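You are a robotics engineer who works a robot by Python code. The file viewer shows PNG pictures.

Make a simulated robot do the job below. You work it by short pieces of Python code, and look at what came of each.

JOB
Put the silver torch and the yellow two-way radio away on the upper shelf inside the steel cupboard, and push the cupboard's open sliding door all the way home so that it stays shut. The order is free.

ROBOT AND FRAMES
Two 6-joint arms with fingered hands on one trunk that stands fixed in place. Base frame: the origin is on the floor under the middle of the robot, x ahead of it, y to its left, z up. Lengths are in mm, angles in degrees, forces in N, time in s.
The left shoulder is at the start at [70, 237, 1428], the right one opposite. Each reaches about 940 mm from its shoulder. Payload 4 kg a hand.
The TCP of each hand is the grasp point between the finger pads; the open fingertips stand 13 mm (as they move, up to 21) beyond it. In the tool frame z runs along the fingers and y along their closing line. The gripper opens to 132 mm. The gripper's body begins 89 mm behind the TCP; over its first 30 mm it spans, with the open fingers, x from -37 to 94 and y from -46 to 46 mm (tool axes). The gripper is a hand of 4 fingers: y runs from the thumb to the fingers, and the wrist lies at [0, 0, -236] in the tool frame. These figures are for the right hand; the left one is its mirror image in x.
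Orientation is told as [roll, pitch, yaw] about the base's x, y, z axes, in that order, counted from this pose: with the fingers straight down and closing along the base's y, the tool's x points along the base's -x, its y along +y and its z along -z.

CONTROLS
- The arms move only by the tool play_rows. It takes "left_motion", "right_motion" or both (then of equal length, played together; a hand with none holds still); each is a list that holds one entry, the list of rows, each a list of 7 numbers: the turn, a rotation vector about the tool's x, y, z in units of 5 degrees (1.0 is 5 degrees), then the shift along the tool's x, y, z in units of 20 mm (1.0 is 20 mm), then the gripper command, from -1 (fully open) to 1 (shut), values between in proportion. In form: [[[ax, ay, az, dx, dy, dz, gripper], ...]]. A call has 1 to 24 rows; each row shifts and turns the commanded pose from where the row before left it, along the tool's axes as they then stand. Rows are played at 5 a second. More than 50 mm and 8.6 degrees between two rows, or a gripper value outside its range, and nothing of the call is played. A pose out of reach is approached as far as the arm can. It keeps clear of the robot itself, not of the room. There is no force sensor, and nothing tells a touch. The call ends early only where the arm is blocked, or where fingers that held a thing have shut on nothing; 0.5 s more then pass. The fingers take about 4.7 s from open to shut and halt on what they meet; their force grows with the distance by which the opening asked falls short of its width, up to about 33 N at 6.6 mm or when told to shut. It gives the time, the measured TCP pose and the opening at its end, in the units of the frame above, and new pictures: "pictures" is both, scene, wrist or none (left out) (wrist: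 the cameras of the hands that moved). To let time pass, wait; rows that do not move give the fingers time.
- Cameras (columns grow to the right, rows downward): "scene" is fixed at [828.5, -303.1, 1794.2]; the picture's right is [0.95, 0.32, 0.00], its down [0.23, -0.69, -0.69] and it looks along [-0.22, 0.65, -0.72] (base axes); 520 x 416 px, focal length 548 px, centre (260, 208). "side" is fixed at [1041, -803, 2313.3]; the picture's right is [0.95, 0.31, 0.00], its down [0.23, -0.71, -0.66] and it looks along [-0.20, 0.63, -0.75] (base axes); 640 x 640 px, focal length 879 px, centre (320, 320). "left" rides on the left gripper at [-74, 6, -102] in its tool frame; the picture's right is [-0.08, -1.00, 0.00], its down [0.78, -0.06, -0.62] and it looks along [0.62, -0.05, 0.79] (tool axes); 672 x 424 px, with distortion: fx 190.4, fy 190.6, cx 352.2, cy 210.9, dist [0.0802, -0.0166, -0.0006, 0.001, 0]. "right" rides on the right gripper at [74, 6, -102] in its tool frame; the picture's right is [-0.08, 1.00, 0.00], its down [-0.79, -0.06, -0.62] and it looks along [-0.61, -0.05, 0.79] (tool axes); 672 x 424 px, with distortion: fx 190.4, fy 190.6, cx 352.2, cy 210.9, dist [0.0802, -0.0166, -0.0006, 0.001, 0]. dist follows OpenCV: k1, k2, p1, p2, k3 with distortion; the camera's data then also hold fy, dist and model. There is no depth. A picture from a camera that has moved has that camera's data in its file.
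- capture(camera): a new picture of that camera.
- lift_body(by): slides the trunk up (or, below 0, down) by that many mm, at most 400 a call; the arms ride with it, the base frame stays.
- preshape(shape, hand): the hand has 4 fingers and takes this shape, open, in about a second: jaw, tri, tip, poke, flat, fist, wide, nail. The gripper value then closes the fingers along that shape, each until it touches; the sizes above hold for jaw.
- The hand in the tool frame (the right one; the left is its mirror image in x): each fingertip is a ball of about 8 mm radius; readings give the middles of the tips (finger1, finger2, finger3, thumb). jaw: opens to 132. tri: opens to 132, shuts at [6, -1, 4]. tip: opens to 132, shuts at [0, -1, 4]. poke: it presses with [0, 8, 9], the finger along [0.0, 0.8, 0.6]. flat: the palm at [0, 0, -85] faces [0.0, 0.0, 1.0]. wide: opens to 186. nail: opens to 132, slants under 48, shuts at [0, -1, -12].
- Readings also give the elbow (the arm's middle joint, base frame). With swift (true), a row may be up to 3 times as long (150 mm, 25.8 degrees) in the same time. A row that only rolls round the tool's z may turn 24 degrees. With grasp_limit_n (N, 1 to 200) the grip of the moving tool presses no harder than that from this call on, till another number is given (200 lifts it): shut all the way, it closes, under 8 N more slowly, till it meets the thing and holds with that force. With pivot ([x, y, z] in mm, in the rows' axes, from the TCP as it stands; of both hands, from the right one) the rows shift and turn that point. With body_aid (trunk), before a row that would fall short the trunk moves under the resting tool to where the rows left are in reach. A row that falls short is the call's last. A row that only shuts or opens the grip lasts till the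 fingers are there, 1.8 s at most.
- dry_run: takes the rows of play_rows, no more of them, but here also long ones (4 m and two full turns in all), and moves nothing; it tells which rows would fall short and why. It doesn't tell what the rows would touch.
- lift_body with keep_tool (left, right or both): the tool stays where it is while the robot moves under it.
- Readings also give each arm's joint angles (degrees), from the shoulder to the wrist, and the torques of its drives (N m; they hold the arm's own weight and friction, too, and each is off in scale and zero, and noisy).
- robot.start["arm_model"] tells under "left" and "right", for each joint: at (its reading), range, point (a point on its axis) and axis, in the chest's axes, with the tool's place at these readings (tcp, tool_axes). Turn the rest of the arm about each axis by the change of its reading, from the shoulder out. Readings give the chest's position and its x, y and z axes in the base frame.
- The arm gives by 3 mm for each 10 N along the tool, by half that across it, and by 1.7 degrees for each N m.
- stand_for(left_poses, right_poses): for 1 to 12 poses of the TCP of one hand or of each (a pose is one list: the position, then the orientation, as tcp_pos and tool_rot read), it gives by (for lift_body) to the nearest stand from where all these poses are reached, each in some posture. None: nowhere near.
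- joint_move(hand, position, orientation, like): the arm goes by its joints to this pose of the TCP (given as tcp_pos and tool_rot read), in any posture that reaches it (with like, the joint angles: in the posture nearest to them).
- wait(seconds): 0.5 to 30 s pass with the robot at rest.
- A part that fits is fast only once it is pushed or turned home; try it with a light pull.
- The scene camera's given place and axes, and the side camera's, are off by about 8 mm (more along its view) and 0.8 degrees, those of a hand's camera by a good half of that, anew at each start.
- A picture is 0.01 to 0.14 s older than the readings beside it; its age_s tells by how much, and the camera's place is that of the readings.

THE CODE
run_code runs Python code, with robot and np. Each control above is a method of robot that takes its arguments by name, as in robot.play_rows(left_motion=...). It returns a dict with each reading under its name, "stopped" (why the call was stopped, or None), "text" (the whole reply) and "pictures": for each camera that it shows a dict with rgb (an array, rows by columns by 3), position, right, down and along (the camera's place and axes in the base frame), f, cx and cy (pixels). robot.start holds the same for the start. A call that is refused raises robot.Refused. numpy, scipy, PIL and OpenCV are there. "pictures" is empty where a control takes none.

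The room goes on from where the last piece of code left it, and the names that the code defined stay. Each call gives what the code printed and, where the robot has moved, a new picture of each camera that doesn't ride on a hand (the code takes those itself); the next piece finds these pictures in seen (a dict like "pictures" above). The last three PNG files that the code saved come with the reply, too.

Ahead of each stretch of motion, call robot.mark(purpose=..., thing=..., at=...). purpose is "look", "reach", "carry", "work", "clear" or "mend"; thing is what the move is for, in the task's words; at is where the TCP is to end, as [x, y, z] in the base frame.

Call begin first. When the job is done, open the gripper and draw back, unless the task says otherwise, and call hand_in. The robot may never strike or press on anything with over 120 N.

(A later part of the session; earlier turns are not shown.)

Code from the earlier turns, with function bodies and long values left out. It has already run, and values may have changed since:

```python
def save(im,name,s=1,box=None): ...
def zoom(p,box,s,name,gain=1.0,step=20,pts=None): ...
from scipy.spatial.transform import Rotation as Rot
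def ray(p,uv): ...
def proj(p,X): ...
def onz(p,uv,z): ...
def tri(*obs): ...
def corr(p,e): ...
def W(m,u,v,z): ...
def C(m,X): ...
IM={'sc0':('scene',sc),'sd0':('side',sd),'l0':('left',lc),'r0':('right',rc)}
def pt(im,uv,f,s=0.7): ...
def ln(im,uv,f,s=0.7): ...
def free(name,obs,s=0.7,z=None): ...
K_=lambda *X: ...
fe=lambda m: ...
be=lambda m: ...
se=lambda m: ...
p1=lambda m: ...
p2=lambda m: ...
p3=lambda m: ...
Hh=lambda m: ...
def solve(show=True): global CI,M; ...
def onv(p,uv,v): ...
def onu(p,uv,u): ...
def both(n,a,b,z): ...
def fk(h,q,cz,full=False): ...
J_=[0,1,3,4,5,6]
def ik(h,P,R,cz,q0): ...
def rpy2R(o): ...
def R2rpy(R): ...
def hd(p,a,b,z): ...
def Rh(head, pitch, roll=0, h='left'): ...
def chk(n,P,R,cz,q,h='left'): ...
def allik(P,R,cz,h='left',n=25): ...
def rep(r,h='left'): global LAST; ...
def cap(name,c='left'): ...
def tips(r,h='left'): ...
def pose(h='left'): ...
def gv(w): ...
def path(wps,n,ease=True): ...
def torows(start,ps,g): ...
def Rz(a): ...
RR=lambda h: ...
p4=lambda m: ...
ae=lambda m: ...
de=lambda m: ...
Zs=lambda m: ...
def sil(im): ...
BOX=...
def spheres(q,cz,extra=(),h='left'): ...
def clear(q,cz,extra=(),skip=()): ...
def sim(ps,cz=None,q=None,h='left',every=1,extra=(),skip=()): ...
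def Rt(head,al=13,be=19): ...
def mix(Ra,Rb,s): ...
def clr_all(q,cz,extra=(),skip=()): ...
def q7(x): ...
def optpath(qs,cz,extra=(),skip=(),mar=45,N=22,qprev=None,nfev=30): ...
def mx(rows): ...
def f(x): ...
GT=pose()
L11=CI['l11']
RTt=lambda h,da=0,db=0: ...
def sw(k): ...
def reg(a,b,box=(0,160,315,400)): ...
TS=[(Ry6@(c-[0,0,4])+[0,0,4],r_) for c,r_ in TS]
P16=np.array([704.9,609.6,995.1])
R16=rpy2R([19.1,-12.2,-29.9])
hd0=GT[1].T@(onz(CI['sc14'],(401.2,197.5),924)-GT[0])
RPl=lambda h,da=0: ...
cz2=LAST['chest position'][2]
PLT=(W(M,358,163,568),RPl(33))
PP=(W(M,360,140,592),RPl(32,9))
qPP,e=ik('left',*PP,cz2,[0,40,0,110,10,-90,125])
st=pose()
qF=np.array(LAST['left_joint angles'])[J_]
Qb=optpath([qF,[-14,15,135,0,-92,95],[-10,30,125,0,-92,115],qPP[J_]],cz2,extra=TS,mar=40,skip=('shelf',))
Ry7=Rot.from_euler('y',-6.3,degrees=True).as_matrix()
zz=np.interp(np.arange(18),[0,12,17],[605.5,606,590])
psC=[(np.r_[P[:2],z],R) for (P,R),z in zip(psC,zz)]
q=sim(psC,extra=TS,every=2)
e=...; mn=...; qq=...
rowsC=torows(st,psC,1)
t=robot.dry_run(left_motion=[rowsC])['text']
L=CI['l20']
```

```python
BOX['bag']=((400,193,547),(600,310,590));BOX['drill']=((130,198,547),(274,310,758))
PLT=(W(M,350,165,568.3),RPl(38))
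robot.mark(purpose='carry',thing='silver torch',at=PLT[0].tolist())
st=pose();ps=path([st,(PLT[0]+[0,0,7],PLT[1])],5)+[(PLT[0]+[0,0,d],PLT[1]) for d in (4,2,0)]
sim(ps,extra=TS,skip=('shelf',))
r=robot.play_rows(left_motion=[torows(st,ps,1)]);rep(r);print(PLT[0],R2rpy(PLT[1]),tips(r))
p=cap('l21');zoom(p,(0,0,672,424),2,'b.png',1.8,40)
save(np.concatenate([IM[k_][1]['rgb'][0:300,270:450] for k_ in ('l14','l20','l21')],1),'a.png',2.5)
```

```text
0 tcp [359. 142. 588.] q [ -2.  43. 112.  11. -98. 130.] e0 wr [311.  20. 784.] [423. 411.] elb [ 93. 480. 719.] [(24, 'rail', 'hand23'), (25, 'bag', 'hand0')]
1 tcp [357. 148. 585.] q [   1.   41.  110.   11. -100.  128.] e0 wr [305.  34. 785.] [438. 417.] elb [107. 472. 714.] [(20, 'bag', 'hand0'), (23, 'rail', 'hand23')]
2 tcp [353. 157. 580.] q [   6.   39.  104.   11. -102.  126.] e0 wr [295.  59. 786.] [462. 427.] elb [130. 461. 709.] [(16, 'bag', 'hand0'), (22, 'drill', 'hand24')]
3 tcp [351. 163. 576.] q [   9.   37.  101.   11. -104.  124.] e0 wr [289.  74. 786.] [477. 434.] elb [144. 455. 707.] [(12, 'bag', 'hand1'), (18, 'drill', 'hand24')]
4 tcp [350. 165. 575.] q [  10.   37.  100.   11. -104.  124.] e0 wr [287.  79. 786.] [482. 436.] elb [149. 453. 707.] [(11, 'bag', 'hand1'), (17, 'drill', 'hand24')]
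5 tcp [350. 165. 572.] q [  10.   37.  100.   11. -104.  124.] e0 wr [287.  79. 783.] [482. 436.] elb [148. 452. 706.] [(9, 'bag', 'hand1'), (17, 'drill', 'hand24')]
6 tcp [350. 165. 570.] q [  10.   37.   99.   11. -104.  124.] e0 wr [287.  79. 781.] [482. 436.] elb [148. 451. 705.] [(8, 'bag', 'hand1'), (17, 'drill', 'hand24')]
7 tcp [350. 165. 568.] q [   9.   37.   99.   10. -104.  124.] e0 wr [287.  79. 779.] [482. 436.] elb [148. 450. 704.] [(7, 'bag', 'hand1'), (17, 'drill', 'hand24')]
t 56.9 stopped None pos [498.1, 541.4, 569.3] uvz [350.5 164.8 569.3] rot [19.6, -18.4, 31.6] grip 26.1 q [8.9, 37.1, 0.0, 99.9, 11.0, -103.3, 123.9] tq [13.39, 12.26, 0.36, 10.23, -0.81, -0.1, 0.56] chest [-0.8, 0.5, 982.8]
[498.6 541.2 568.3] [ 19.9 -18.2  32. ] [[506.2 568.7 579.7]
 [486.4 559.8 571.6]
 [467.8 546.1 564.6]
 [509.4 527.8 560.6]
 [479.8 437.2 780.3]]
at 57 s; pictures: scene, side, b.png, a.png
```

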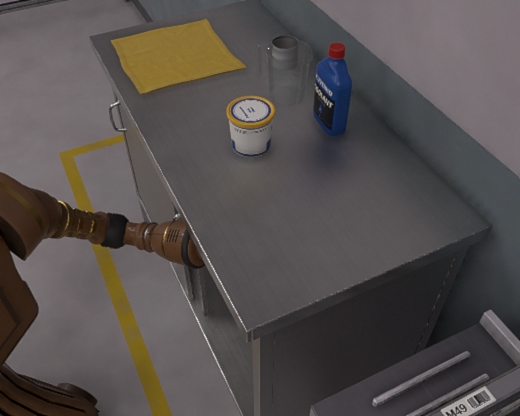

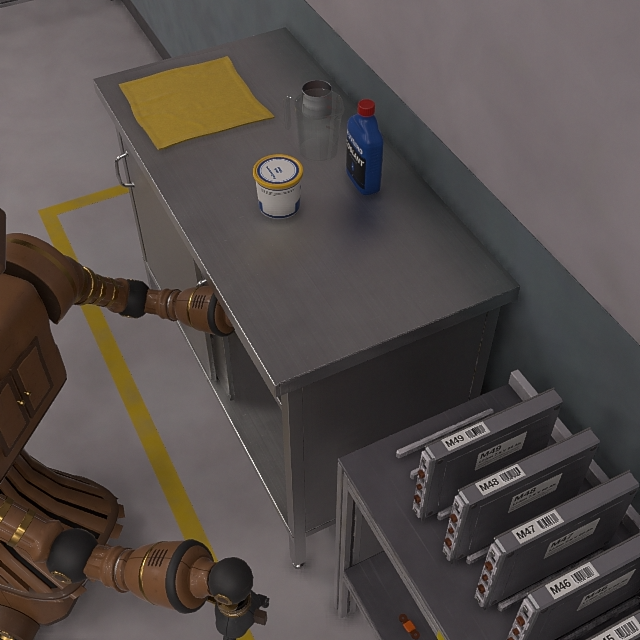

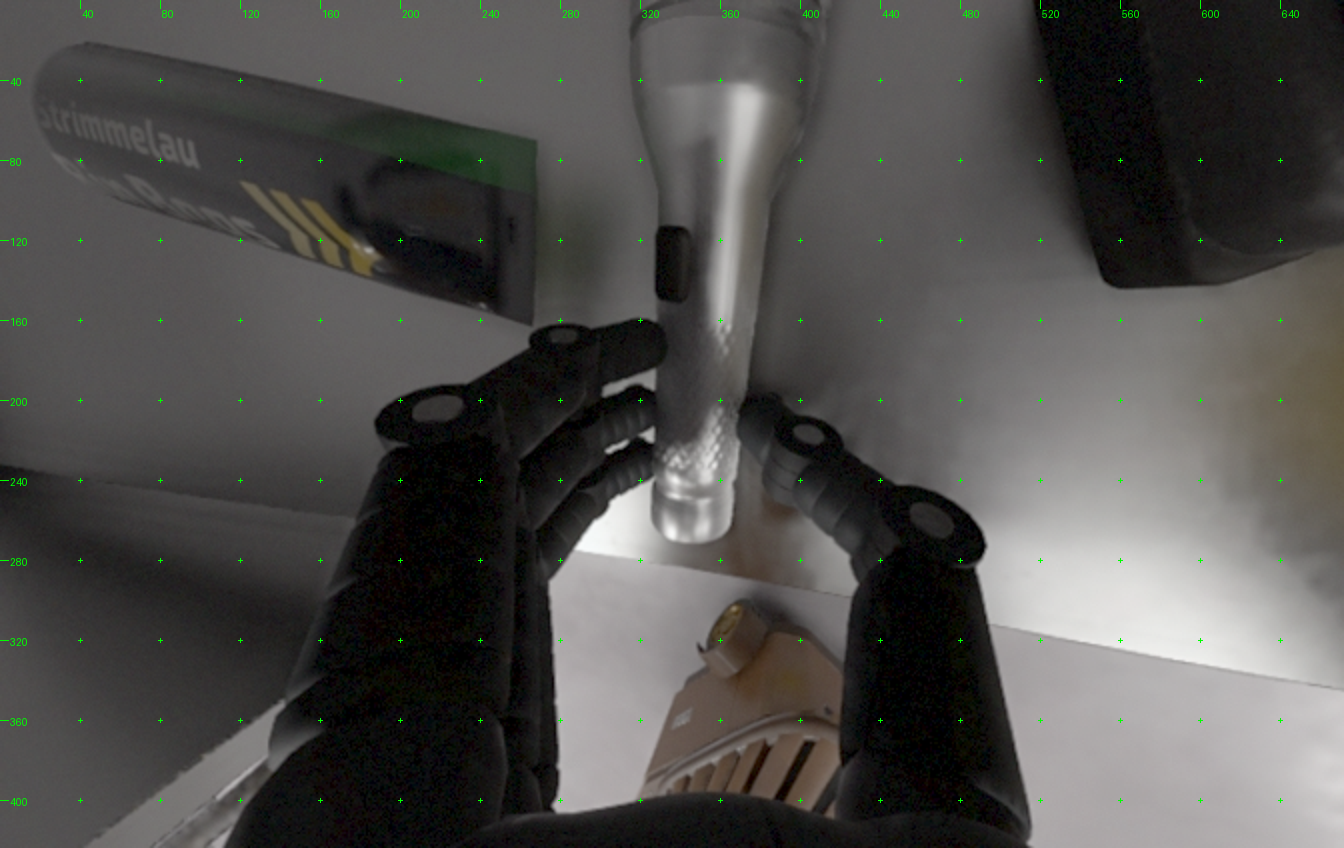

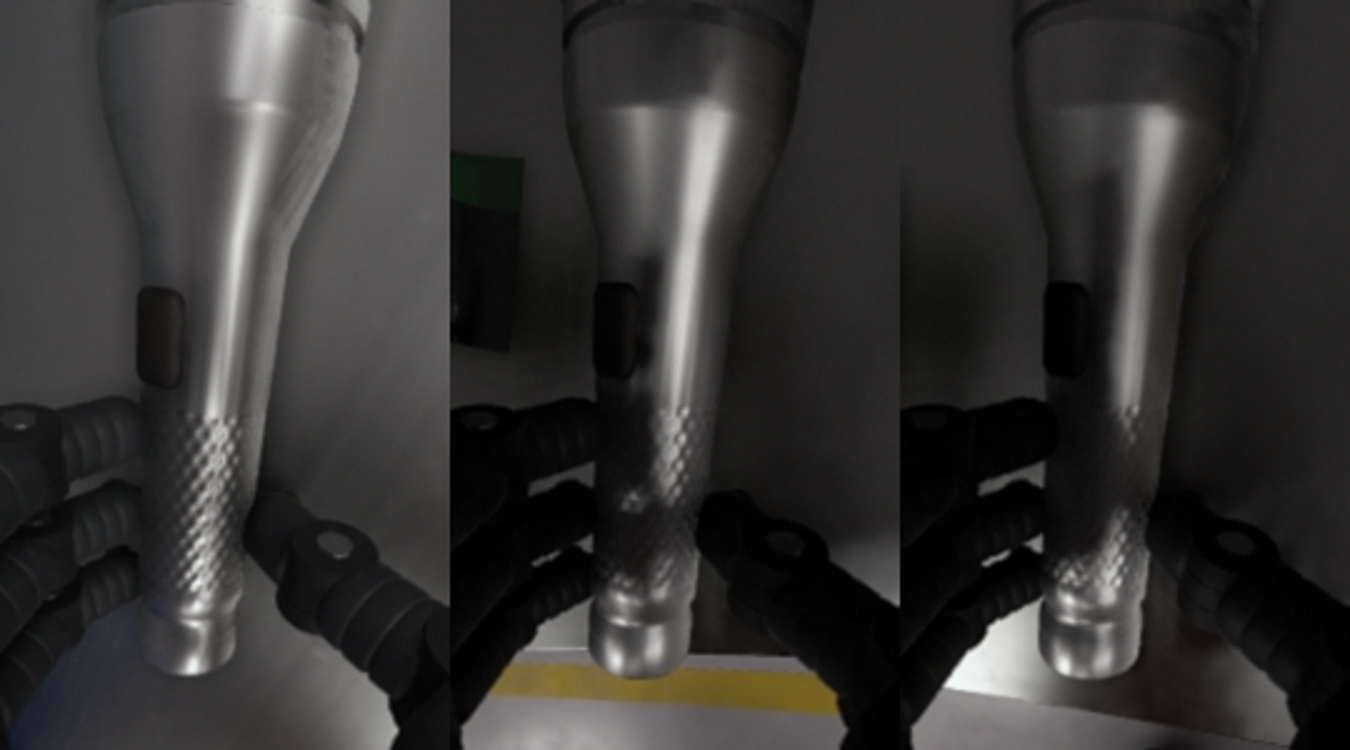

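```python
st=pose()
r=robot.play_rows(left_motion=[torows(st,[(st[0]+[0,0,-1.5],st[1]),(st[0]+[0,0,-3],st[1])],1)]);rep(r)
p=cap('l22');A=np.concatenate([IM[k_][1]['rgb'][0:300,270:450] for k_ in ('l21','l22')],1);save(255*(A/255)**0.55,'a.png',3)
```

```text
t 57.5 stopped None pos [498.8, 540.5, 567.0] uvz [349.3 164.6 567. ] rot [19.7, -18.4, 31.6] grip 26.1 q [9.0, 36.8, 0.0, 99.7, 10.7, -103.2, 123.7] tq [13.37, 9.98, 0.25, 9.34, -0.57, -0.01, 0.5] chest [-1.0, 0.3, 982.8]
at 58 s; pictures: scene, side, a.png
```

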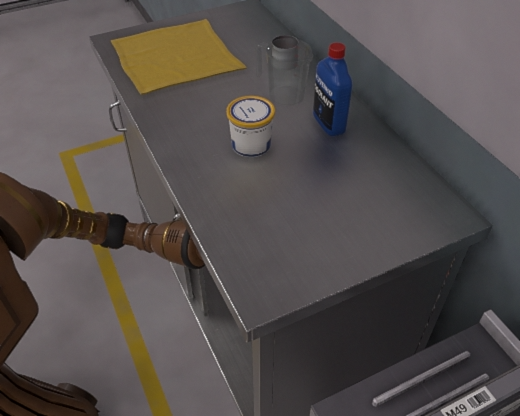

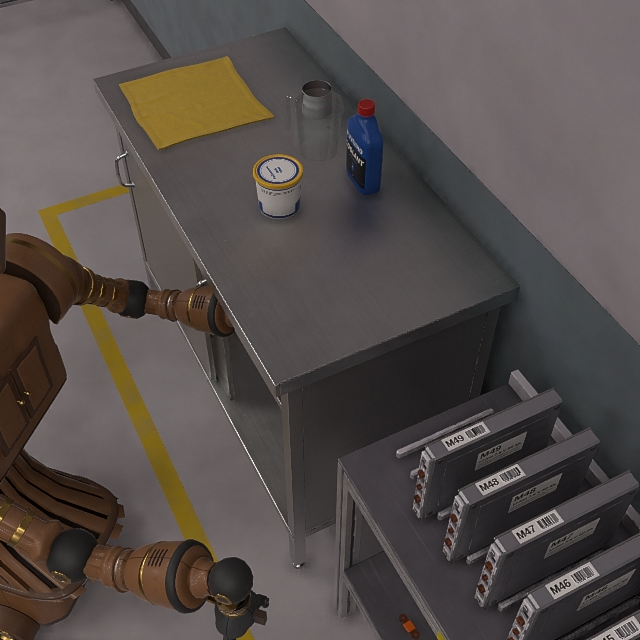

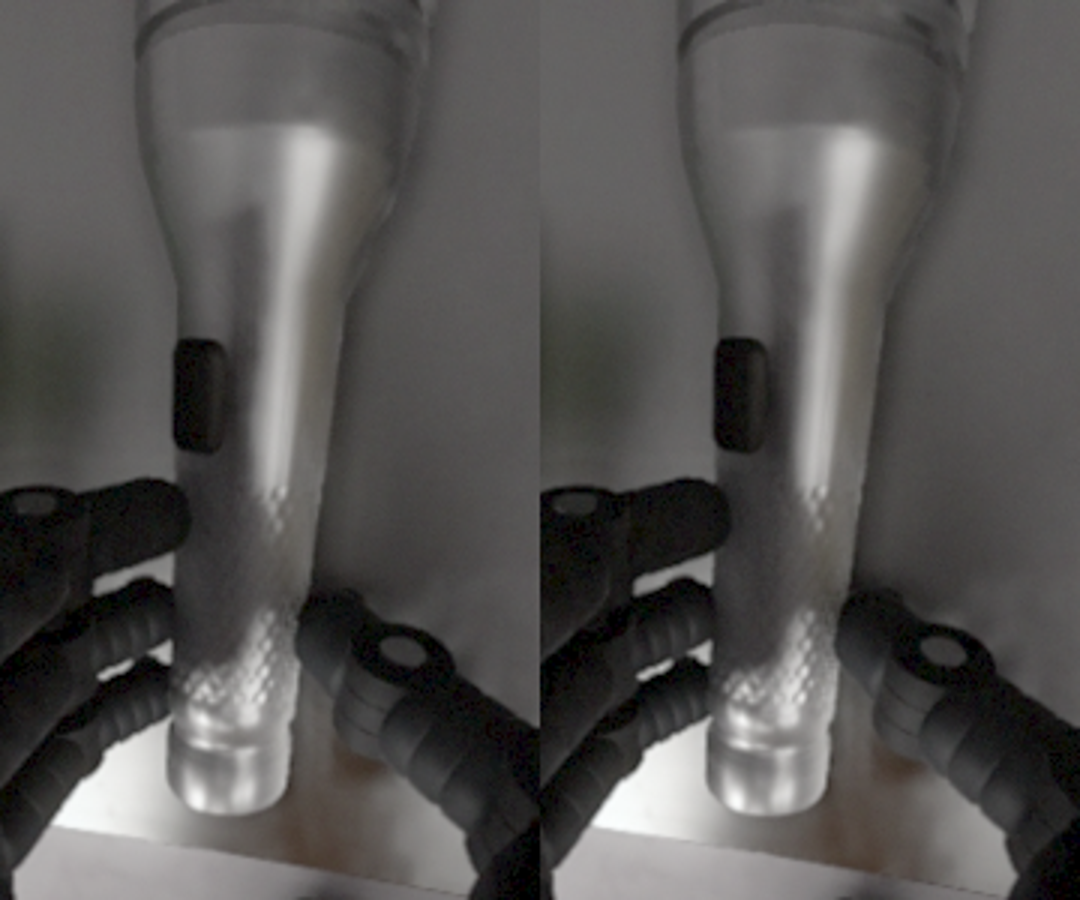

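```python
robot.mark(purpose='clear',thing='silver torch',at=W(M,370,20,640).tolist())
st=pose()
r=robot.play_rows(left_motion=[torows(st,[st,st,(st[0]+[0,0,0.7],st[1]),(st[0]+[0,0,1.5],st[1])],[gv(32),gv(32),gv(38),gv(44)])]);rep(r)
p=cap('l23');zoom(p,(0,0,672,424),2,'b.png',1.8,40)
```

```text
t 59.6 stopped None pos [497.7, 541.1, 569.9] uvz [350.5 164.3 569.9] rot [19.6, -18.4, 32.0] grip 44.7 q [9.1, 37.1, 0.0, 99.8, 11.1, -103.5, 124.0] tq [10.7, 8.92, 0.36, 8.32, 0.38, 0.03, 0.47] chest [-1.6, -0.1, 982.9]
at 60 s; pictures: scene, side, b.png
```

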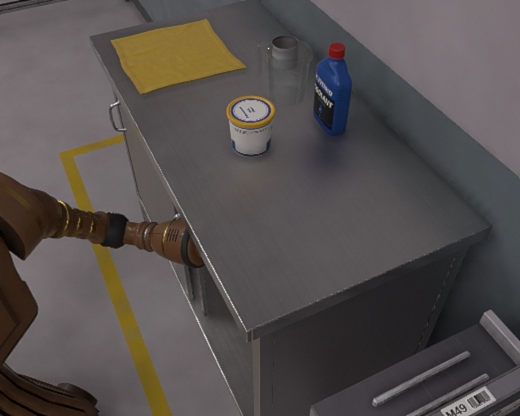

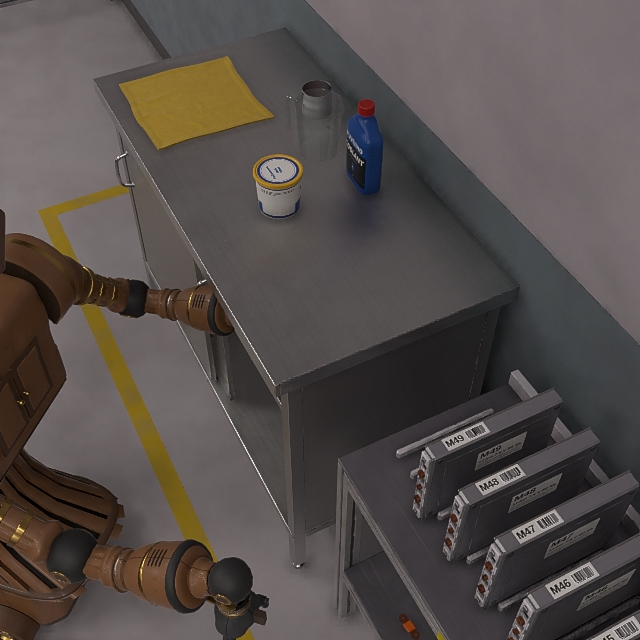

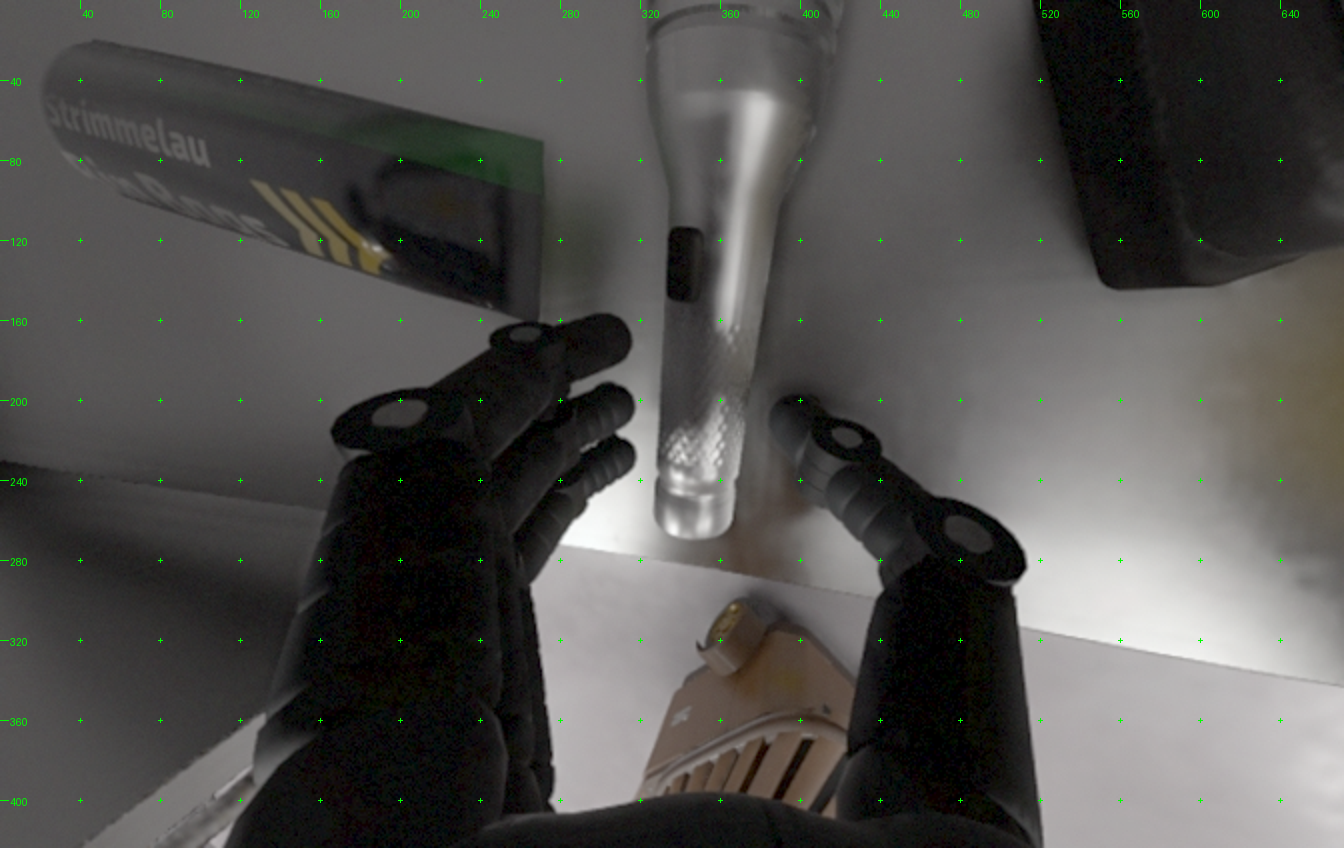

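```python
print('bag before/after',C(M,onz(CI['l21'],(266,162),566)),C(M,onz(CI['l23'],(269.5,160),566)),C(M,onz(CI['l21'],(268,70),566)),C(M,onz(CI['l23'],(272,70.5),566)))
print('drill',C(M,onz(CI['l21'],(558,143),547)),C(M,onz(CI['l23'],(558,143.5),547)))
S,D_=CI['sc0'],CI['sd0']
both('door bot',(204.5,316),(229.5,400),M['zb']);both('doorL bot',(188.5,299),(212,382),M['zb']);both('doorL bot2',(193,298),(217,380),M['zb'])
print('far handle mounts',[onv(S,uv,31) for uv in [(119,102),(125.5,129.5)]],[onv(D_,uv,31) for uv in [(127,153.5),(133.5,185.3)]])
uf=onv(S,(125.5,129.5),31)[0];print('far bar',[onu(S,uv,uf) for uv in [(110.3,110),(114,125)]])
uf=onv(D_,(133.5,185.3),31)[0];print('far bar',[onu(D_,uv,uf) for uv in [(116.5,163),(120,179)]])
for p_,m_,bs in ((S,(190,239),[(173.5,224),(175.5,234),(176,216)]),(D_,(214,308.5),[(197.3,289),(199.5,303),(201,282)])):
    X=onv(p_,m_,51);print('near mount',X,[onu(p_,uv,X[0]) for uv in bs])
for czz in (983,1100,1200):
  for ro in (0,180):
    for pit in (0,15,30,45,55):
        for hh in (50,65,80):
            R_=Rh(hh,pit,ro);q,e=ik('left',W(M,508,12,645),R_,czz,[-30,30,0,115,-30,-70,150 if ro==0 else -20])
            if e<1 and q[3]<138 and q[1]<62 and abs(q[6])<167 and q[5]>-110 and q[0]>-60: print(czz,ro,pit,hh,np.round(q[J_]))
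```

```text
bag before/after [409.6 194.3 566. ] [408.  195.2 566. ] [397.  243.7 566. ] [395.8 244.1 566. ]
drill [249.3 198.1 547. ] [246.9 198.4 547. ]
door bot [315.9 571.6 195.6] [312.5 573.1 195.6] uv [500.4  56.8 195.6] [503.8  55.6 195.6]
doorL bot [236.3 617.  195.6] [237.8 618.9 195.6] uv [588.7  32.5 195.6] [589.   34.9 195.6]
doorL bot2 [249.5 625.8 195.6] [249.2 630.5 195.6] uv [585.6  48.1 195.6] [589.1  51.2 195.6]
far handle mounts [array([1109.7,   31. ,  690.2]), array([1107.9,   31. ,  572.6])] [array([1107.9,   31. ,  691. ]), array([1109.8,   31. ,  569.4])]
far bar [array([1107.9,   -4.1,  669.5]), array([1107.9,   -4.3,  605.1])]
far bar [array([1109.8,   -4.6,  667.6]), array([1109.8,   -4.8,  607.4])]
near mount [514.   51.  590.7] [array([514. ,  11.5, 675.7]), array([514. ,  12. , 633.1]), array([514. ,  22.2, 703.2])]
near mount [517.2  51.  589. ] [array([517.2,  14.6, 681.3]), array([517.2,  14.7, 628.6]), array([517.2,  26.9, 701.1])]
983 180 0 50 [-60.  47. 127. -70. -82.  29.]
983 180 0 65 [-47.  32. 127. -69. -85.  14.]
983 180 0 80 [-35.  23. 124. -71. -93.   4.]
983 180 15 65 [-52.  51. 137. -43. -96.  17.]
983 180 15 80 [ -37.   35.  133.  -48. -103.    3.]
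1100 180 0 50 [-46.  25. 105. -89. -63.  37.]
1100 180 0 65 [-39.  18. 105. -83. -72.  26.]
1100 180 0 80 [-30.  14. 102. -80. -83.  19.]
1100 180 15 50 [-52.  35. 117. -64. -63.  25.]
1100 180 15 65 [-43.  26. 116. -60. -73.  15.]
1100 180 15 80 [-33.  19. 113. -59. -85.  10.]
1100 180 30 50 [-59.  54. 125. -37. -70.  26.]
1100 180 30 65 [-47.  41. 125. -33. -80.  14.]
1100 180 30 80 [-36.  32. 122. -34. -92.   9.]
1100 180 45 80 [-40.  54. 127.  -2. -94.  24.]
1200 180 0 50 [ -35.   17.   81. -104.  -60.   52.]
1200 180 0 65 [-29.  12.  81. -94. -69.  41.]
1200 180 0 80 [-21.   9.  78. -86. -80.  34.]
1200 180 15 50 [-42.  22.  96. -80. -51.  35.]
1200 180 15 65 [-35.  17.  96. -72. -63.  26.]
1200 180 15 80 [-27.  13.  93. -67. -76.  22.]
1200 180 30 50 [-46.  31. 106. -50. -51.  18.]
1200 180 30 65 [-39.  25. 106. -46. -64.  13.]
1200 180 30 80 [-30.  20. 104. -44. -77.  13.]
1200 180 45 50 [-49.  45. 113. -21. -54.  10.]
1200 180 45 65 [-41.  38. 112. -19. -67.   9.]
1200 180 45 80 [-33.  32. 110. -18. -80.  12.]
1200 180 55 50 [-50.  56. 114.  -3. -54.   9.]
1200 180 55 65 [-42.  48. 114.  -1. -67.  11.]
1200 180 55 80 [-35.  43. 112.   0. -79.  15.]
at 60 s; pictures: none, as the robot has not moved
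```

```python
st=pose()
for czz,pit,h0,h1 in ((983,3,56,25),(983,3,56,15),(1120,12,50,35),(1120,12,50,25),(1200,15,48,40),(1200,15,48,30),(1260,15,42,35)):
    dz=983-czz
    w=[(W(M,350,40,610),RPl(30,12)),(W(M,340,0,620+dz/2),Rh(40,30,90)),(W(M,430,-30,640+dz),Rh(h0,pit,170)),(W(M,524,12,640+dz),Rh(h0,pit,180)),(W(M,300,12,640+dz),Rh((h0+h1)/2,pit,180)),(W(M,75,12,640+dz),Rh(h1,pit,180))]
    pp=path([st]+w,24,ease=False);q=LAST['left_joint angles'];qs=[]
    for P,R in w:
        q,e=ik('left',P,R,983,q);qs.append((np.round(q[J_]).tolist(),round(e)))
    print(czz,pit,h0,h1,qs);print(robot.dry_run(left_motion=[torows(st,pp,0)])['text'].split('left fingertips')[0])
```

```text
983 3 56 25 [([-12.0, 38.0, 132.0, 2.0, -105.0, 133.0], 0), ([-36.0, 25.0, 140.0, -32.0, -70.0, 64.0], 0), ([-46.0, 10.0, 131.0, -82.0, -63.0, 15.0], 0), ([-59.0, 47.0, 129.0, -63.0, -86.0, 27.0], 0), ([-33.0, 3.0, 126.0, -80.0, -42.0, -8.0], 0), ([-12.0, -21.0, 109.0, -86.0, -20.0, -25.0], 0)]
left hand would fall short: row 22, 23, 24 (row 22: the arm would meet the robot's body; short by 18.0 mm and 1.0 degrees; the last pose is in reach with the trunk moved by 250.0 mm; with body_aid the robot looks for a place from which the rows are in reach)

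983 3 56 15 [([-12.0, 38.0, 132.0, 2.0, -105.0, 133.0], 0), ([-36.0, 25.0, 140.0, -32.0, -70.0, 64.0], 0), ([-46.0, 10.0, 131.0, -82.0, -63.0, 15.0], 0), ([-59.0, 47.0, 129.0, -63.0, -86.0, 27.0], 0), ([-35.0, 8.0, 127.0, -77.0, -40.0, -6.0], 0), ([-14.0, -13.0, 112.0, -57.0, -14.0, -47.0], 0)]
left hand would fall short: row 23, 24 (row 23: the arm would meet the robot's body; short by 6.0 mm and 1.0 degrees; the last pose is in reach with the trunk moved by 100.0 mm; with body_aid the robot looks for a place from which the rows are in reach)

1120 12 50 35 [([-12.0, 38.0, 132.0, 2.0, -105.0, 133.0], 0), ([-36.0, 17.0, 129.0, -38.0, -58.0, 66.0], 0), ([-44.0, 10.0, 112.0, -83.0, -53.0, 28.0], 0), ([-51.0, 31.0, 109.0, -72.0, -60.0, 32.0], 0), ([-28.0, 1.0, 106.0, -84.0, -42.0, 4.0], 0), ([-6.0, -18.0, 86.0, -102.0, -36.0, 1.0], 0)]
left hand would fall short: row 23, 24 (row 23: the arm would meet the robot's body; short by 67.0 mm and 2.0 degrees; no clear posture reaches the last pose from here; it does with the tool turned by [8.0, -20.0, -21.0] degrees about the base axes; with body_aid the robot looks for a place from which the rows are in reach)

1120 12 50 25 [([-12.0, 38.0, 132.0, 2.0, -105.0, 133.0], 0), ([-36.0, 17.0, 129.0, -38.0, -58.0, 66.0], 0), ([-44.0, 10.0, 112.0, -83.0, -53.0, 28.0], 0), ([-51.0, 31.0, 109.0, -72.0, -60.0, 32.0], 0), ([-30.0, 4.0, 107.0, -83.0, -38.0, 6.0], 0), ([-10.0, -14.0, 91.0, -95.0, -25.0, -4.0], 0)]
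left hand would fall short: row 23, 24 (row 23: the arm would meet the robot's body; short by 18.0 mm and 1.0 degrees; the last pose is in reach with the trunk moved by 150.0 mm; with body_aid the robot looks for a place from which the rows are in reach)

1200 15 48 40 [([-12.0, 38.0, 132.0, 2.0, -105.0, 133.0], 0), ([-35.0, 14.0, 122.0, -42.0, -52.0, 69.0], 0), ([-38.0, 9.0, 98.0, -90.0, -48.0, 38.0], 0), ([-43.0, 24.0, 94.0, -82.0, -50.0, 39.0], 0), ([-23.0, 0.0, 91.0, -91.0, -42.0, 17.0], 0), ([1.0, -16.0, 66.0, -108.0, -45.0, 16.0], 0)]
left hand would fall short: row 23, 24 (row 23: the arm would meet the robot's body; short by 47.0 mm and 1.0 degrees; no clear posture reaches the last pose from here; it does with the tool turned by [-6.0, -5.0, -29.0] degrees about the base axes; with body_aid the robot looks for a place from which the rows are in reach)

1200 15 48 30 [([-12.0, 38.0, 132.0, 2.0, -105.0, 133.0], 0), ([-35.0, 14.0, 122.0, -42.0, -52.0, 69.0], 0), ([-38.0, 9.0, 98.0, -90.0, -48.0, 38.0], 0), ([-43.0, 24.0, 94.0, -82.0, -50.0, 39.0], 0), ([-25.0, 3.0, 92.0, -92.0, -38.0, 18.0], 0), ([-4.0, -13.0, 72.0, -108.0, -33.0, 15.0], 0)]
left hand would fall short: row 23, 24 (row 23: the arm would meet the robot's body; short by 4.0 mm and 0.0 degrees; no clear posture reaches the last pose from here; it does with the tool turned by [3.0, -11.0, -10.0] degrees about the base axes; with body_aid the robot looks for a place from which the rows are in reach)

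1260 15 42 35 [([-12.0, 38.0, 132.0, 2.0, -105.0, 133.0], 0), ([-34.0, 12.0, 117.0, -46.0, -48.0, 72.0], 0), ([-34.0, 9.0, 83.0, -104.0, -44.0, 55.0], 0), ([-37.0, 21.0, 78.0, -101.0, -44.0, 56.0], 0), ([-20.0, 2.0, 77.0, -106.0, -39.0, 34.0], 0), ([5.0, -12.0, 50.0, -118.0, -44.0, 33.0], 0)]
left hand would fall short: row 24 (row 24: the arm would meet the robot's body; short by 56.0 mm and 1.0 degrees; the last pose is in reach with the trunk moved by 50.0 mm; with body_aid the robot looks for a place from which the rows are in reach)
at 60 s; pictures: scene, side
```

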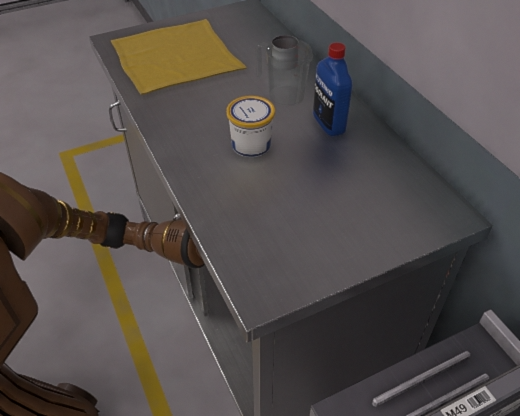

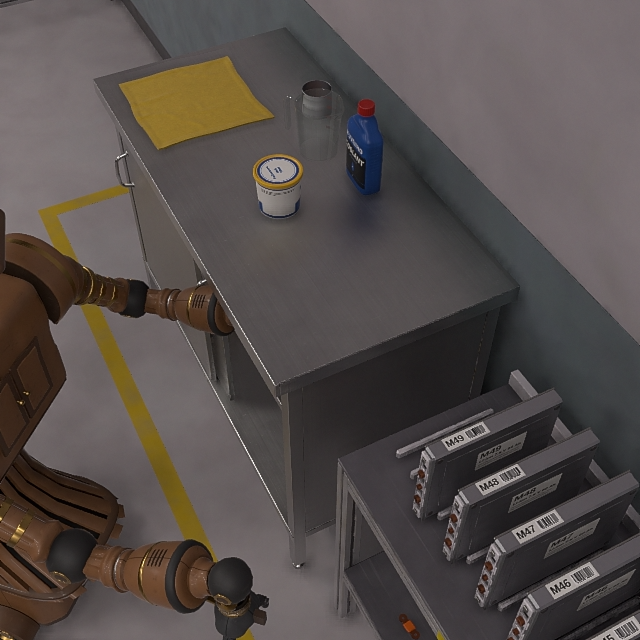

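```python
BOX['handle']=((512,8,575),(536,50,705));BOX['torch']=((310,115,547),(375,290,590));BOX['door2']=((575,28,200),(1160,50,846))
for czz,pit,h0 in ((1180,25,20),(1210,25,20),(1210,15,20),(1180,15,20),(1150,10,20),(1240,25,22),(1200,35,22)):
    q=[-45,35,0,90,-90,-30,30];o_=[]
    for u in (545,400,250,150,80):
        q,e=ik('left',W(M,u,12 if u<540 else -35,645),Rh(h0,pit,180),czz,q);o_.append((np.round(q[J_]).astype(int).tolist(),round(e)))
    print(czz,pit,h0,o_)
```

```text
1180 25 20 [([-65, 45, 101, -95, -40, 61], 0), ([-45, 33, 106, -69, -27, 20], 0), ([-28, 10, 105, -49, -24, -25], 0), ([-17, -3, 98, -50, -25, -37], 0), ([-9, -10, 90, -57, -25, -37], 0)]
1210 25 20 [([-59, 39, 95, -104, -36, 66], 0), ([-42, 29, 100, -78, -24, 26], 0), ([-26, 9, 98, -58, -21, -16], 0), ([-15, -3, 91, -59, -22, -27], 0), ([-7, -9, 84, -66, -23, -26], 0)]
1210 15 20 [([-54, 33, 86, -122, -44, 78], 0), ([-39, 24, 92, -111, -29, 54], 0), ([-25, 7, 91, -105, -21, 29], 0), ([-15, -3, 84, -106, -20, 20], 0), ([-7, -9, 76, -111, -22, 18], 0)]
1180 15 20 [([-59, 37, 93, -114, -45, 73], 0), ([-43, 27, 99, -101, -30, 46], 0), ([-27, 8, 98, -92, -21, 16], 0), ([-17, -3, 91, -93, -19, 5], 0), ([-9, -10, 84, -98, -20, 4], 0)]
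1150 10 20 [([-61, 38, 95, -114, -51, 73], 0), ([-44, 28, 101, -105, -34, 50], 0), ([-29, 8, 100, -102, -22, 24], 0), ([-18, -4, 94, -104, -20, 14], 0), ([-10, -10, 86, -109, -21, 13], 0)]
1240 25 22 [([-54, 34, 89, -110, -34, 69], 0), ([-38, 24, 93, -86, -23, 32], 0), ([-23, 7, 91, -70, -21, -4], 0), ([-13, -3, 84, -73, -22, -12], 0), ([-5, -9, 76, -80, -23, -10], 0)]
1200 35 22 [([-66, 49, 104, -76, -34, 48], 0), ([-43, 35, 108, -40, -29, -5], 0), ([-25, 10, 106, -28, -34, -42], 0), ([-14, -3, 98, -34, -35, -51], 0), ([-6, -10, 90, -42, -36, -50], 0)]
at 60 s; pictures: none, as the robot has not moved
```

```python
st=pose();cz=LAST['chest position'][2]
RD0=Rh(32,28,180);RD1=Rh(18,28,180)
ax=np.array([np.cos(np.radians(37)),np.sin(np.radians(37)),0])
OUT=(W(M,365,-5,625),mix(RPl(36,10),RD0,0.22))
psO=path([st,(st[0]-22*ax+[0,0,13],RPl(38,3)),(st[0]-70*ax+[0,0,33],RPl(37,9)),OUT],10)
q=sim(psO,skip=('torch','shelf'))
for c_ in (1050,1120,1200): q=sim([OUT],cz=c_,q=q)
HG=W(M,524,13,645);HP=HG-65*np.array([np.cos(np.radians(32)),np.sin(np.radians(32)),0])
psP=path([OUT,(W(M,455,-55,640),mix(OUT[1],RD0,0.55)),(HP,RD0)],18);q=sim(psP,cz=1200,q=q,every=2);print(mx(torows(OUT,psP,0)))
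psD=path([(HG,RD0),(W(M,80,13,645),RD1)],10);sim(psD,cz=1200,q=q,every=3,skip=('handle',))
sh=np.array([0,0,cz-1200])
pp=psO[1::3]+[OUT,(OUT[0]+sh/2,OUT[1]),(OUT[0]+sh,OUT[1])]+[(P+sh,R) for P,R in psP[2::3]+psD]
print(len(pp),robot.dry_run(left_motion=[torows(st,pp,gv(44))])['text'])
```

```text
0 tcp [351. 158. 574.] q [   8.   37.  102.   11. -104.  125.] e0 wr [290.  69. 784.] [473. 431.] elb [140. 455. 706.] [(12, 'bag', 'hand1'), (20, 'drill', 'hand24')]
1 tcp [354. 140. 584.] q [   4.   39.  108.   10. -105.  128.] e0 wr [293.  42. 790.] [452. 414.] elb [122. 460. 706.] [(18, 'rail', 'hand23'), (27, 'bag', 'hand0')]
2 tcp [359. 106. 599.] q [  -2.   41.  118.    9. -106.  134.] e0 wr [301.  -7. 798.] [411. 385.] elb [ 91. 470. 711.] [(22, 'rail', 'hand23'), (25, 'top', 'hand23')]
3 tcp [361.  80. 607.] q [  -6.   39.  124.    5. -108.  131.] e0 wr [301. -43. 800.] [386. 360.] elb [ 74. 463. 703.] [(37, 'top', 'hand23'), (47, 'rail', 'hand23')]
4 tcp [364.  56. 613.] q [  -8.   35.  128.   -2. -111.  122.] e0 wr [297. -72. 800.] [368. 337.] elb [ 61. 444. 689.] [(57, 'top', 'hand23'), (58, 'door', 'hand12')]
5 tcp [365.  35. 618.] q [ -10.   30.  132.  -10. -112.  112.] e0 wr [ 295. -100.  799.] [350. 315.] elb [ 48. 418. 674.] [(64, 'door', 'hand11'), (81, 'top', 'hand23')]
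6 tcp [366.  17. 622.] q [ -12.   25.  134.  -19. -112.  101.] e0 wr [ 292. -125.  796.] [334. 296.] elb [ 33. 387. 659.] [(71, 'door', 'hand11'), (87, 'handle', 'hand12')]
7 tcp [366.   3. 624.] q [ -14.   19.  136.  -27. -109.   90.] e0 wr [ 290. -146.  792.] [320. 280.] elb [ 18. 353. 647.] [(78, 'door', 'hand11'), (92, 'handle', 'hand12')]
8 tcp [365.  -3. 625.] q [ -15.   16.  137.  -31. -107.   83.] e0 wr [ 289. -156.  788.] [314. 272.] elb [ 10. 333. 642.] [(82, 'door', 'hand11'), (95, 'handle', 'hand11')]
9 tcp [365.  -5. 625.] q [ -15.   15.  137.  -32. -106.   82.] e0 wr [ 289. -159.  787.] [312. 269.] elb [  7. 327. 641.] [(83, 'door', 'hand11'), (96, 'handle', 'hand11')]
0 tcp [365.  -5. 625.] q [-20.  11. 129. -35. -94.  87.] e0 wr [ 289. -159.  787.] [312. 269.] elb [-20. 306. 709.] [(83, 'door', 'hand11'), (96, 'handle', 'hand11')]
0 tcp [365.  -5. 625.] q [-21.   8. 118. -37. -84.  93.] e0 wr [ 289. -159.  787.] [312. 269.] elb [-30. 288. 779.] [(83, 'door', 'hand11'), (96, 'handle', 'hand11')]
0 tcp [365.  -5. 625.] q [-20.   6. 104. -41. -73. 101.] e0 wr [ 289. -159.  787.] [312. 269.] elb [-24. 275. 855.] [(83, 'door', 'hand11'), (96, 'handle', 'hand11')]
0 tcp [367.  -7. 625.] q [-21.   6. 104. -42. -73. 100.] e0 wr [ 290. -163.  786.] [309. 268.] elb [-27. 273. 856.] [(83, 'door', 'hand11'), (95, 'handle', 'hand11')]
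2 tcp [383. -20. 629.] q [-25.   5. 106. -48. -69.  90.] e0 wr [ 307. -189.  776.] [278. 261.] elb [-53. 266. 864.] [(81, 'door', 'hand11'), (87, 'handle', 'hand11')]
4 tcp [404. -34. 633.] q [-31.   5. 107. -55. -63.  80.] e0 wr [ 335. -218.  764.] [238. 261.] elb [-86. 266. 877.] [(78, 'door', 'hand10'), (78, 'handle', 'hand10')]
6 tcp [426. -44. 636.] q [-36.   6. 107. -61. -58.  72.] e0 wr [ 369. -241.  754.] [197. 268.] elb [-116.  276.  895.] [(69, 'handle', 'hand10'), (77, 'door', 'hand10')]
8 tcp [447. -52. 639.] q [-42.   9. 107. -66. -52.  64.] e0 wr [ 408. -259.  746.] [156. 283.] elb [-142.  295.  915.] [(63, 'handle', 'hand10'), (78, 'door', 'hand10')]
10 tcp [468. -58. 641.] q [-47.  14. 107. -71. -48.  58.] e0 wr [ 451. -271.  742.] [119. 305.] elb [-162.  322.  939.] [(59, 'handle', 'hand10'), (80, 'door', 'hand10')]
12 tcp [491. -59. 643.] q [-52.  20. 107. -74. -44.  52.] e0 wr [ 497. -273.  743.] [ 85. 337.] elb [-174.  360.  967.] [(53, 'handle', 'hand10'), (82, 'door', 'hand10')]
14 tcp [516. -56. 644.] q [-56.  28. 106. -77. -41.  47.] e0 wr [ 544. -266.  748.] [ 56. 375.] elb [-177.  404.  998.] [(46, 'handle', 'hand10'), (76, 'door2', 'hand15')]
16 tcp [536. -51. 645.] q [-60.  34. 104. -79. -40.  43.] e0 wr [ 581. -255.  755.] [ 38. 408.] elb [-171.  439. 1025.] [(42, 'handle', 'hand10'), (62, 'door2', 'hand15')]
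17 tcp [538. -50. 645.] q [-60.  35. 104. -79. -40.  43.] e0 wr [ 585. -254.  756.] [ 36. 412.] elb [-169.  444. 1029.] [(42, 'handle', 'hand10'), (61, 'door2', 'hand15')]
(np.float64(8.6), np.float64(13.2))
0 tcp [512.  13. 645.] q [-53.  40. 102. -68. -37.  36.] e0 wr [ 560. -190.  756.] [ 99. 440.] elb [-132.  465. 1009.] [(9, 'door2', 'hand16'), (19, 'door', 'hand15')]
3 tcp [360.  13. 645.] q [-37.  22. 105. -54. -30.  -3.] e0 wr [ 425. -185.  756.] [197. 347.] elb [-106.  369.  915.] [(59, 'door', 'hand17'), (97, 'torch', 'hand15')]
6 tcp [185.  13. 645.] q [-19.   1.  98. -46. -26. -36.] e0 wr [ 269. -178.  756.] [313. 241.] elb [-17. 242. 851.] [(89, 'post', 'hand11'), (101, 'radio', 'hand15')]
9 tcp [ 80.  13. 645.] q [ -8.  -8.  88. -49. -25. -43.] e0 wr [ 174. -173.  756.] [383. 178.] elb [ 52. 184. 845.] [(7, 'post', 'hand10'), (46, 'side', 'hand10')]
22 every row is in reach
left fingertips at the last pose, as now bent (base frame): [[585.0, 212.0, 402.0], [595.0, 216.0, 423.0], [605.0, 218.0, 443.0], [574.0, 273.0, 424.0]]
at 60 s; pictures: scene, side
```

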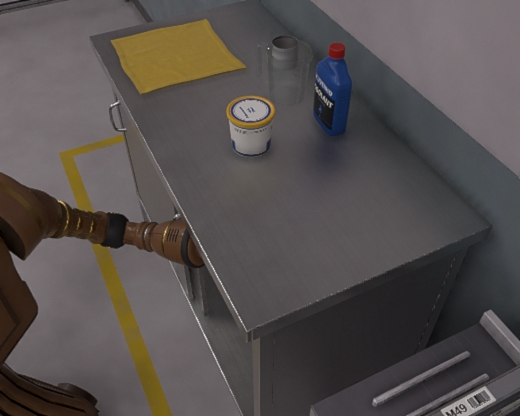

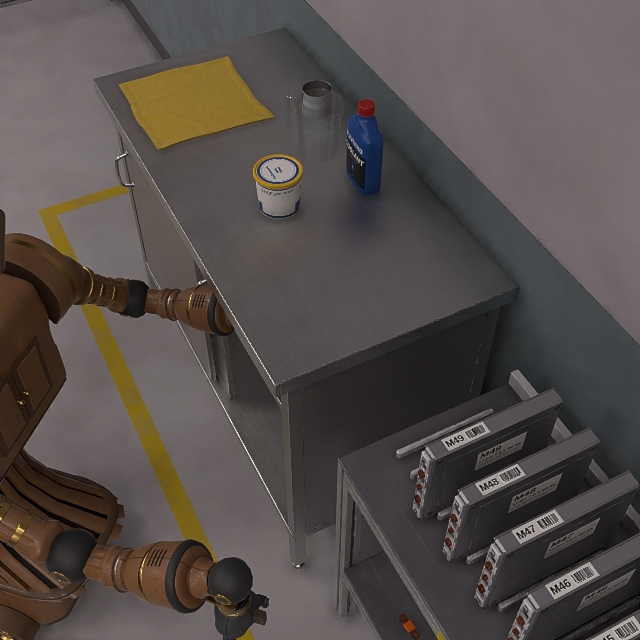

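```python
OUT=(W(M,372,5,630),mix(RPl(36,17),RD0,0.2))
psO=path([st,(st[0]-22*ax+[0,0,13],RPl(38,3)),(st[0]-68*ax+[0,0,35],RPl(37,11)),OUT],12)
q=sim(psO,skip=('torch','shelf'));rows=torows(st,psO,gv(44));print(mx(rows))
t=robot.dry_run(left_motion=[rows])['text'];print(t)
if t.startswith('every') and mx(rows)[0]<8.5:
    robot.mark(purpose='clear',thing='silver torch',at=OUT[0].tolist())
    r=robot.play_rows(left_motion=[rows]);rep(r)
    p=cap('l24');zoom(p,(0,0,672,424),2,'b.png',1.8,40)
```

```text
0 tcp [351. 160. 573.] q [   8.   37.  101.   11. -104.  125.] e0 wr [289.  71. 783.] [475. 432.] elb [141. 454. 706.] [(11, 'bag', 'hand1'), (19, 'drill', 'hand24')]
1 tcp [353. 146. 581.] q [   6.   38.  106.   11. -105.  127.] e0 wr [291.  51. 789.] [459. 419.] elb [128. 458. 706.] [(20, 'rail', 'hand23'), (22, 'bag', 'hand0')]
2 tcp [356. 123. 593.] q [   1.   40.  113.   10. -105.  132.] e0 wr [297.  14. 795.] [429. 397.] elb [104. 466. 708.] [(15, 'rail', 'hand23'), (29, 'top', 'hand23')]
3 tcp [359. 101. 603.] q [  -4.   41.  120.    7. -105.  135.] e0 wr [302. -21. 797.] [400. 376.] elb [ 82. 470. 710.] [(29, 'top', 'hand23'), (32, 'rail', 'hand23')]
4 tcp [362.  84. 609.] q [  -7.   39.  124.    3. -106.  132.] e0 wr [303. -47. 798.] [382. 358.] elb [ 69. 463. 704.] [(41, 'top', 'hand23'), (52, 'rail', 'hand23')]
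5 tcp [364.  67. 615.] q [  -9.   37.  128.   -2. -108.  126.] e0 wr [302. -70. 797.] [366. 341.] elb [ 58. 451. 695.] [(55, 'door', 'hand12'), (58, 'top', 'hand23')]
6 tcp [366.  51. 620.] q [ -11.   34.  131.   -8. -109.  119.] e0 wr [301. -93. 796.] [350. 325.] elb [ 45. 436. 685.] [(57, 'door', 'hand12'), (76, 'top', 'hand23')]
7 tcp [368.  36. 624.] q [ -13.   30.  134.  -14. -108.  112.] e0 wr [ 302. -114.  794.] [334. 310.] elb [ 31. 418. 675.] [(61, 'door', 'hand11'), (81, 'handle', 'hand12')]
8 tcp [370.  23. 628.] q [ -15.   27.  136.  -20. -107.  105.] e0 wr [ 303. -134.  791.] [320. 297.] elb [ 16. 397. 666.] [(64, 'door', 'hand11'), (82, 'handle', 'hand12')]
9 tcp [371.  12. 629.] q [ -17.   23.  138.  -26. -104.   97.] e0 wr [ 305. -152.  786.] [306. 286.] elb [  0. 375. 659.] [(69, 'door', 'hand11'), (83, 'handle', 'hand12')]
10 tcp [372.   7. 630.] q [ -19.   21.  138.  -29. -102.   93.] e0 wr [ 306. -161.  783.] [298. 280.] elb [-10. 362. 656.] [(71, 'door', 'hand11'), (84, 'handle', 'hand12')]
11 tcp [372.   5. 630.] q [ -19.   20.  139.  -30. -101.   92.] e0 wr [ 306. -164.  781.] [296. 278.] elb [-13. 358. 655.] [(72, 'door', 'hand11'), (85, 'handle', 'hand12')]
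(np.float64(5.3), np.float64(26.2))
every row is in reach
left fingertips at the last pose, as now bent (base frame): [[388.0, 467.0, 652.0], [367.0, 468.0, 644.0], [345.0, 470.0, 637.0], [377.0, 423.0, 604.0]]
t 62.5 stopped None pos [369.4, 444.4, 626.6] uvz [372.5   5.1 626.6] rot [46.9, -20.4, -5.9] grip 43.0 q [-19.4, 19.6, 0.0, 138.5, -30.2, -101.2, 91.6] tq [4.36, 4.07, 0.19, 10.31, -0.94, 0.15, 0.44] chest [-1.0, 0.4, 982.8]
at 62 s; pictures: scene, side, b.png
```

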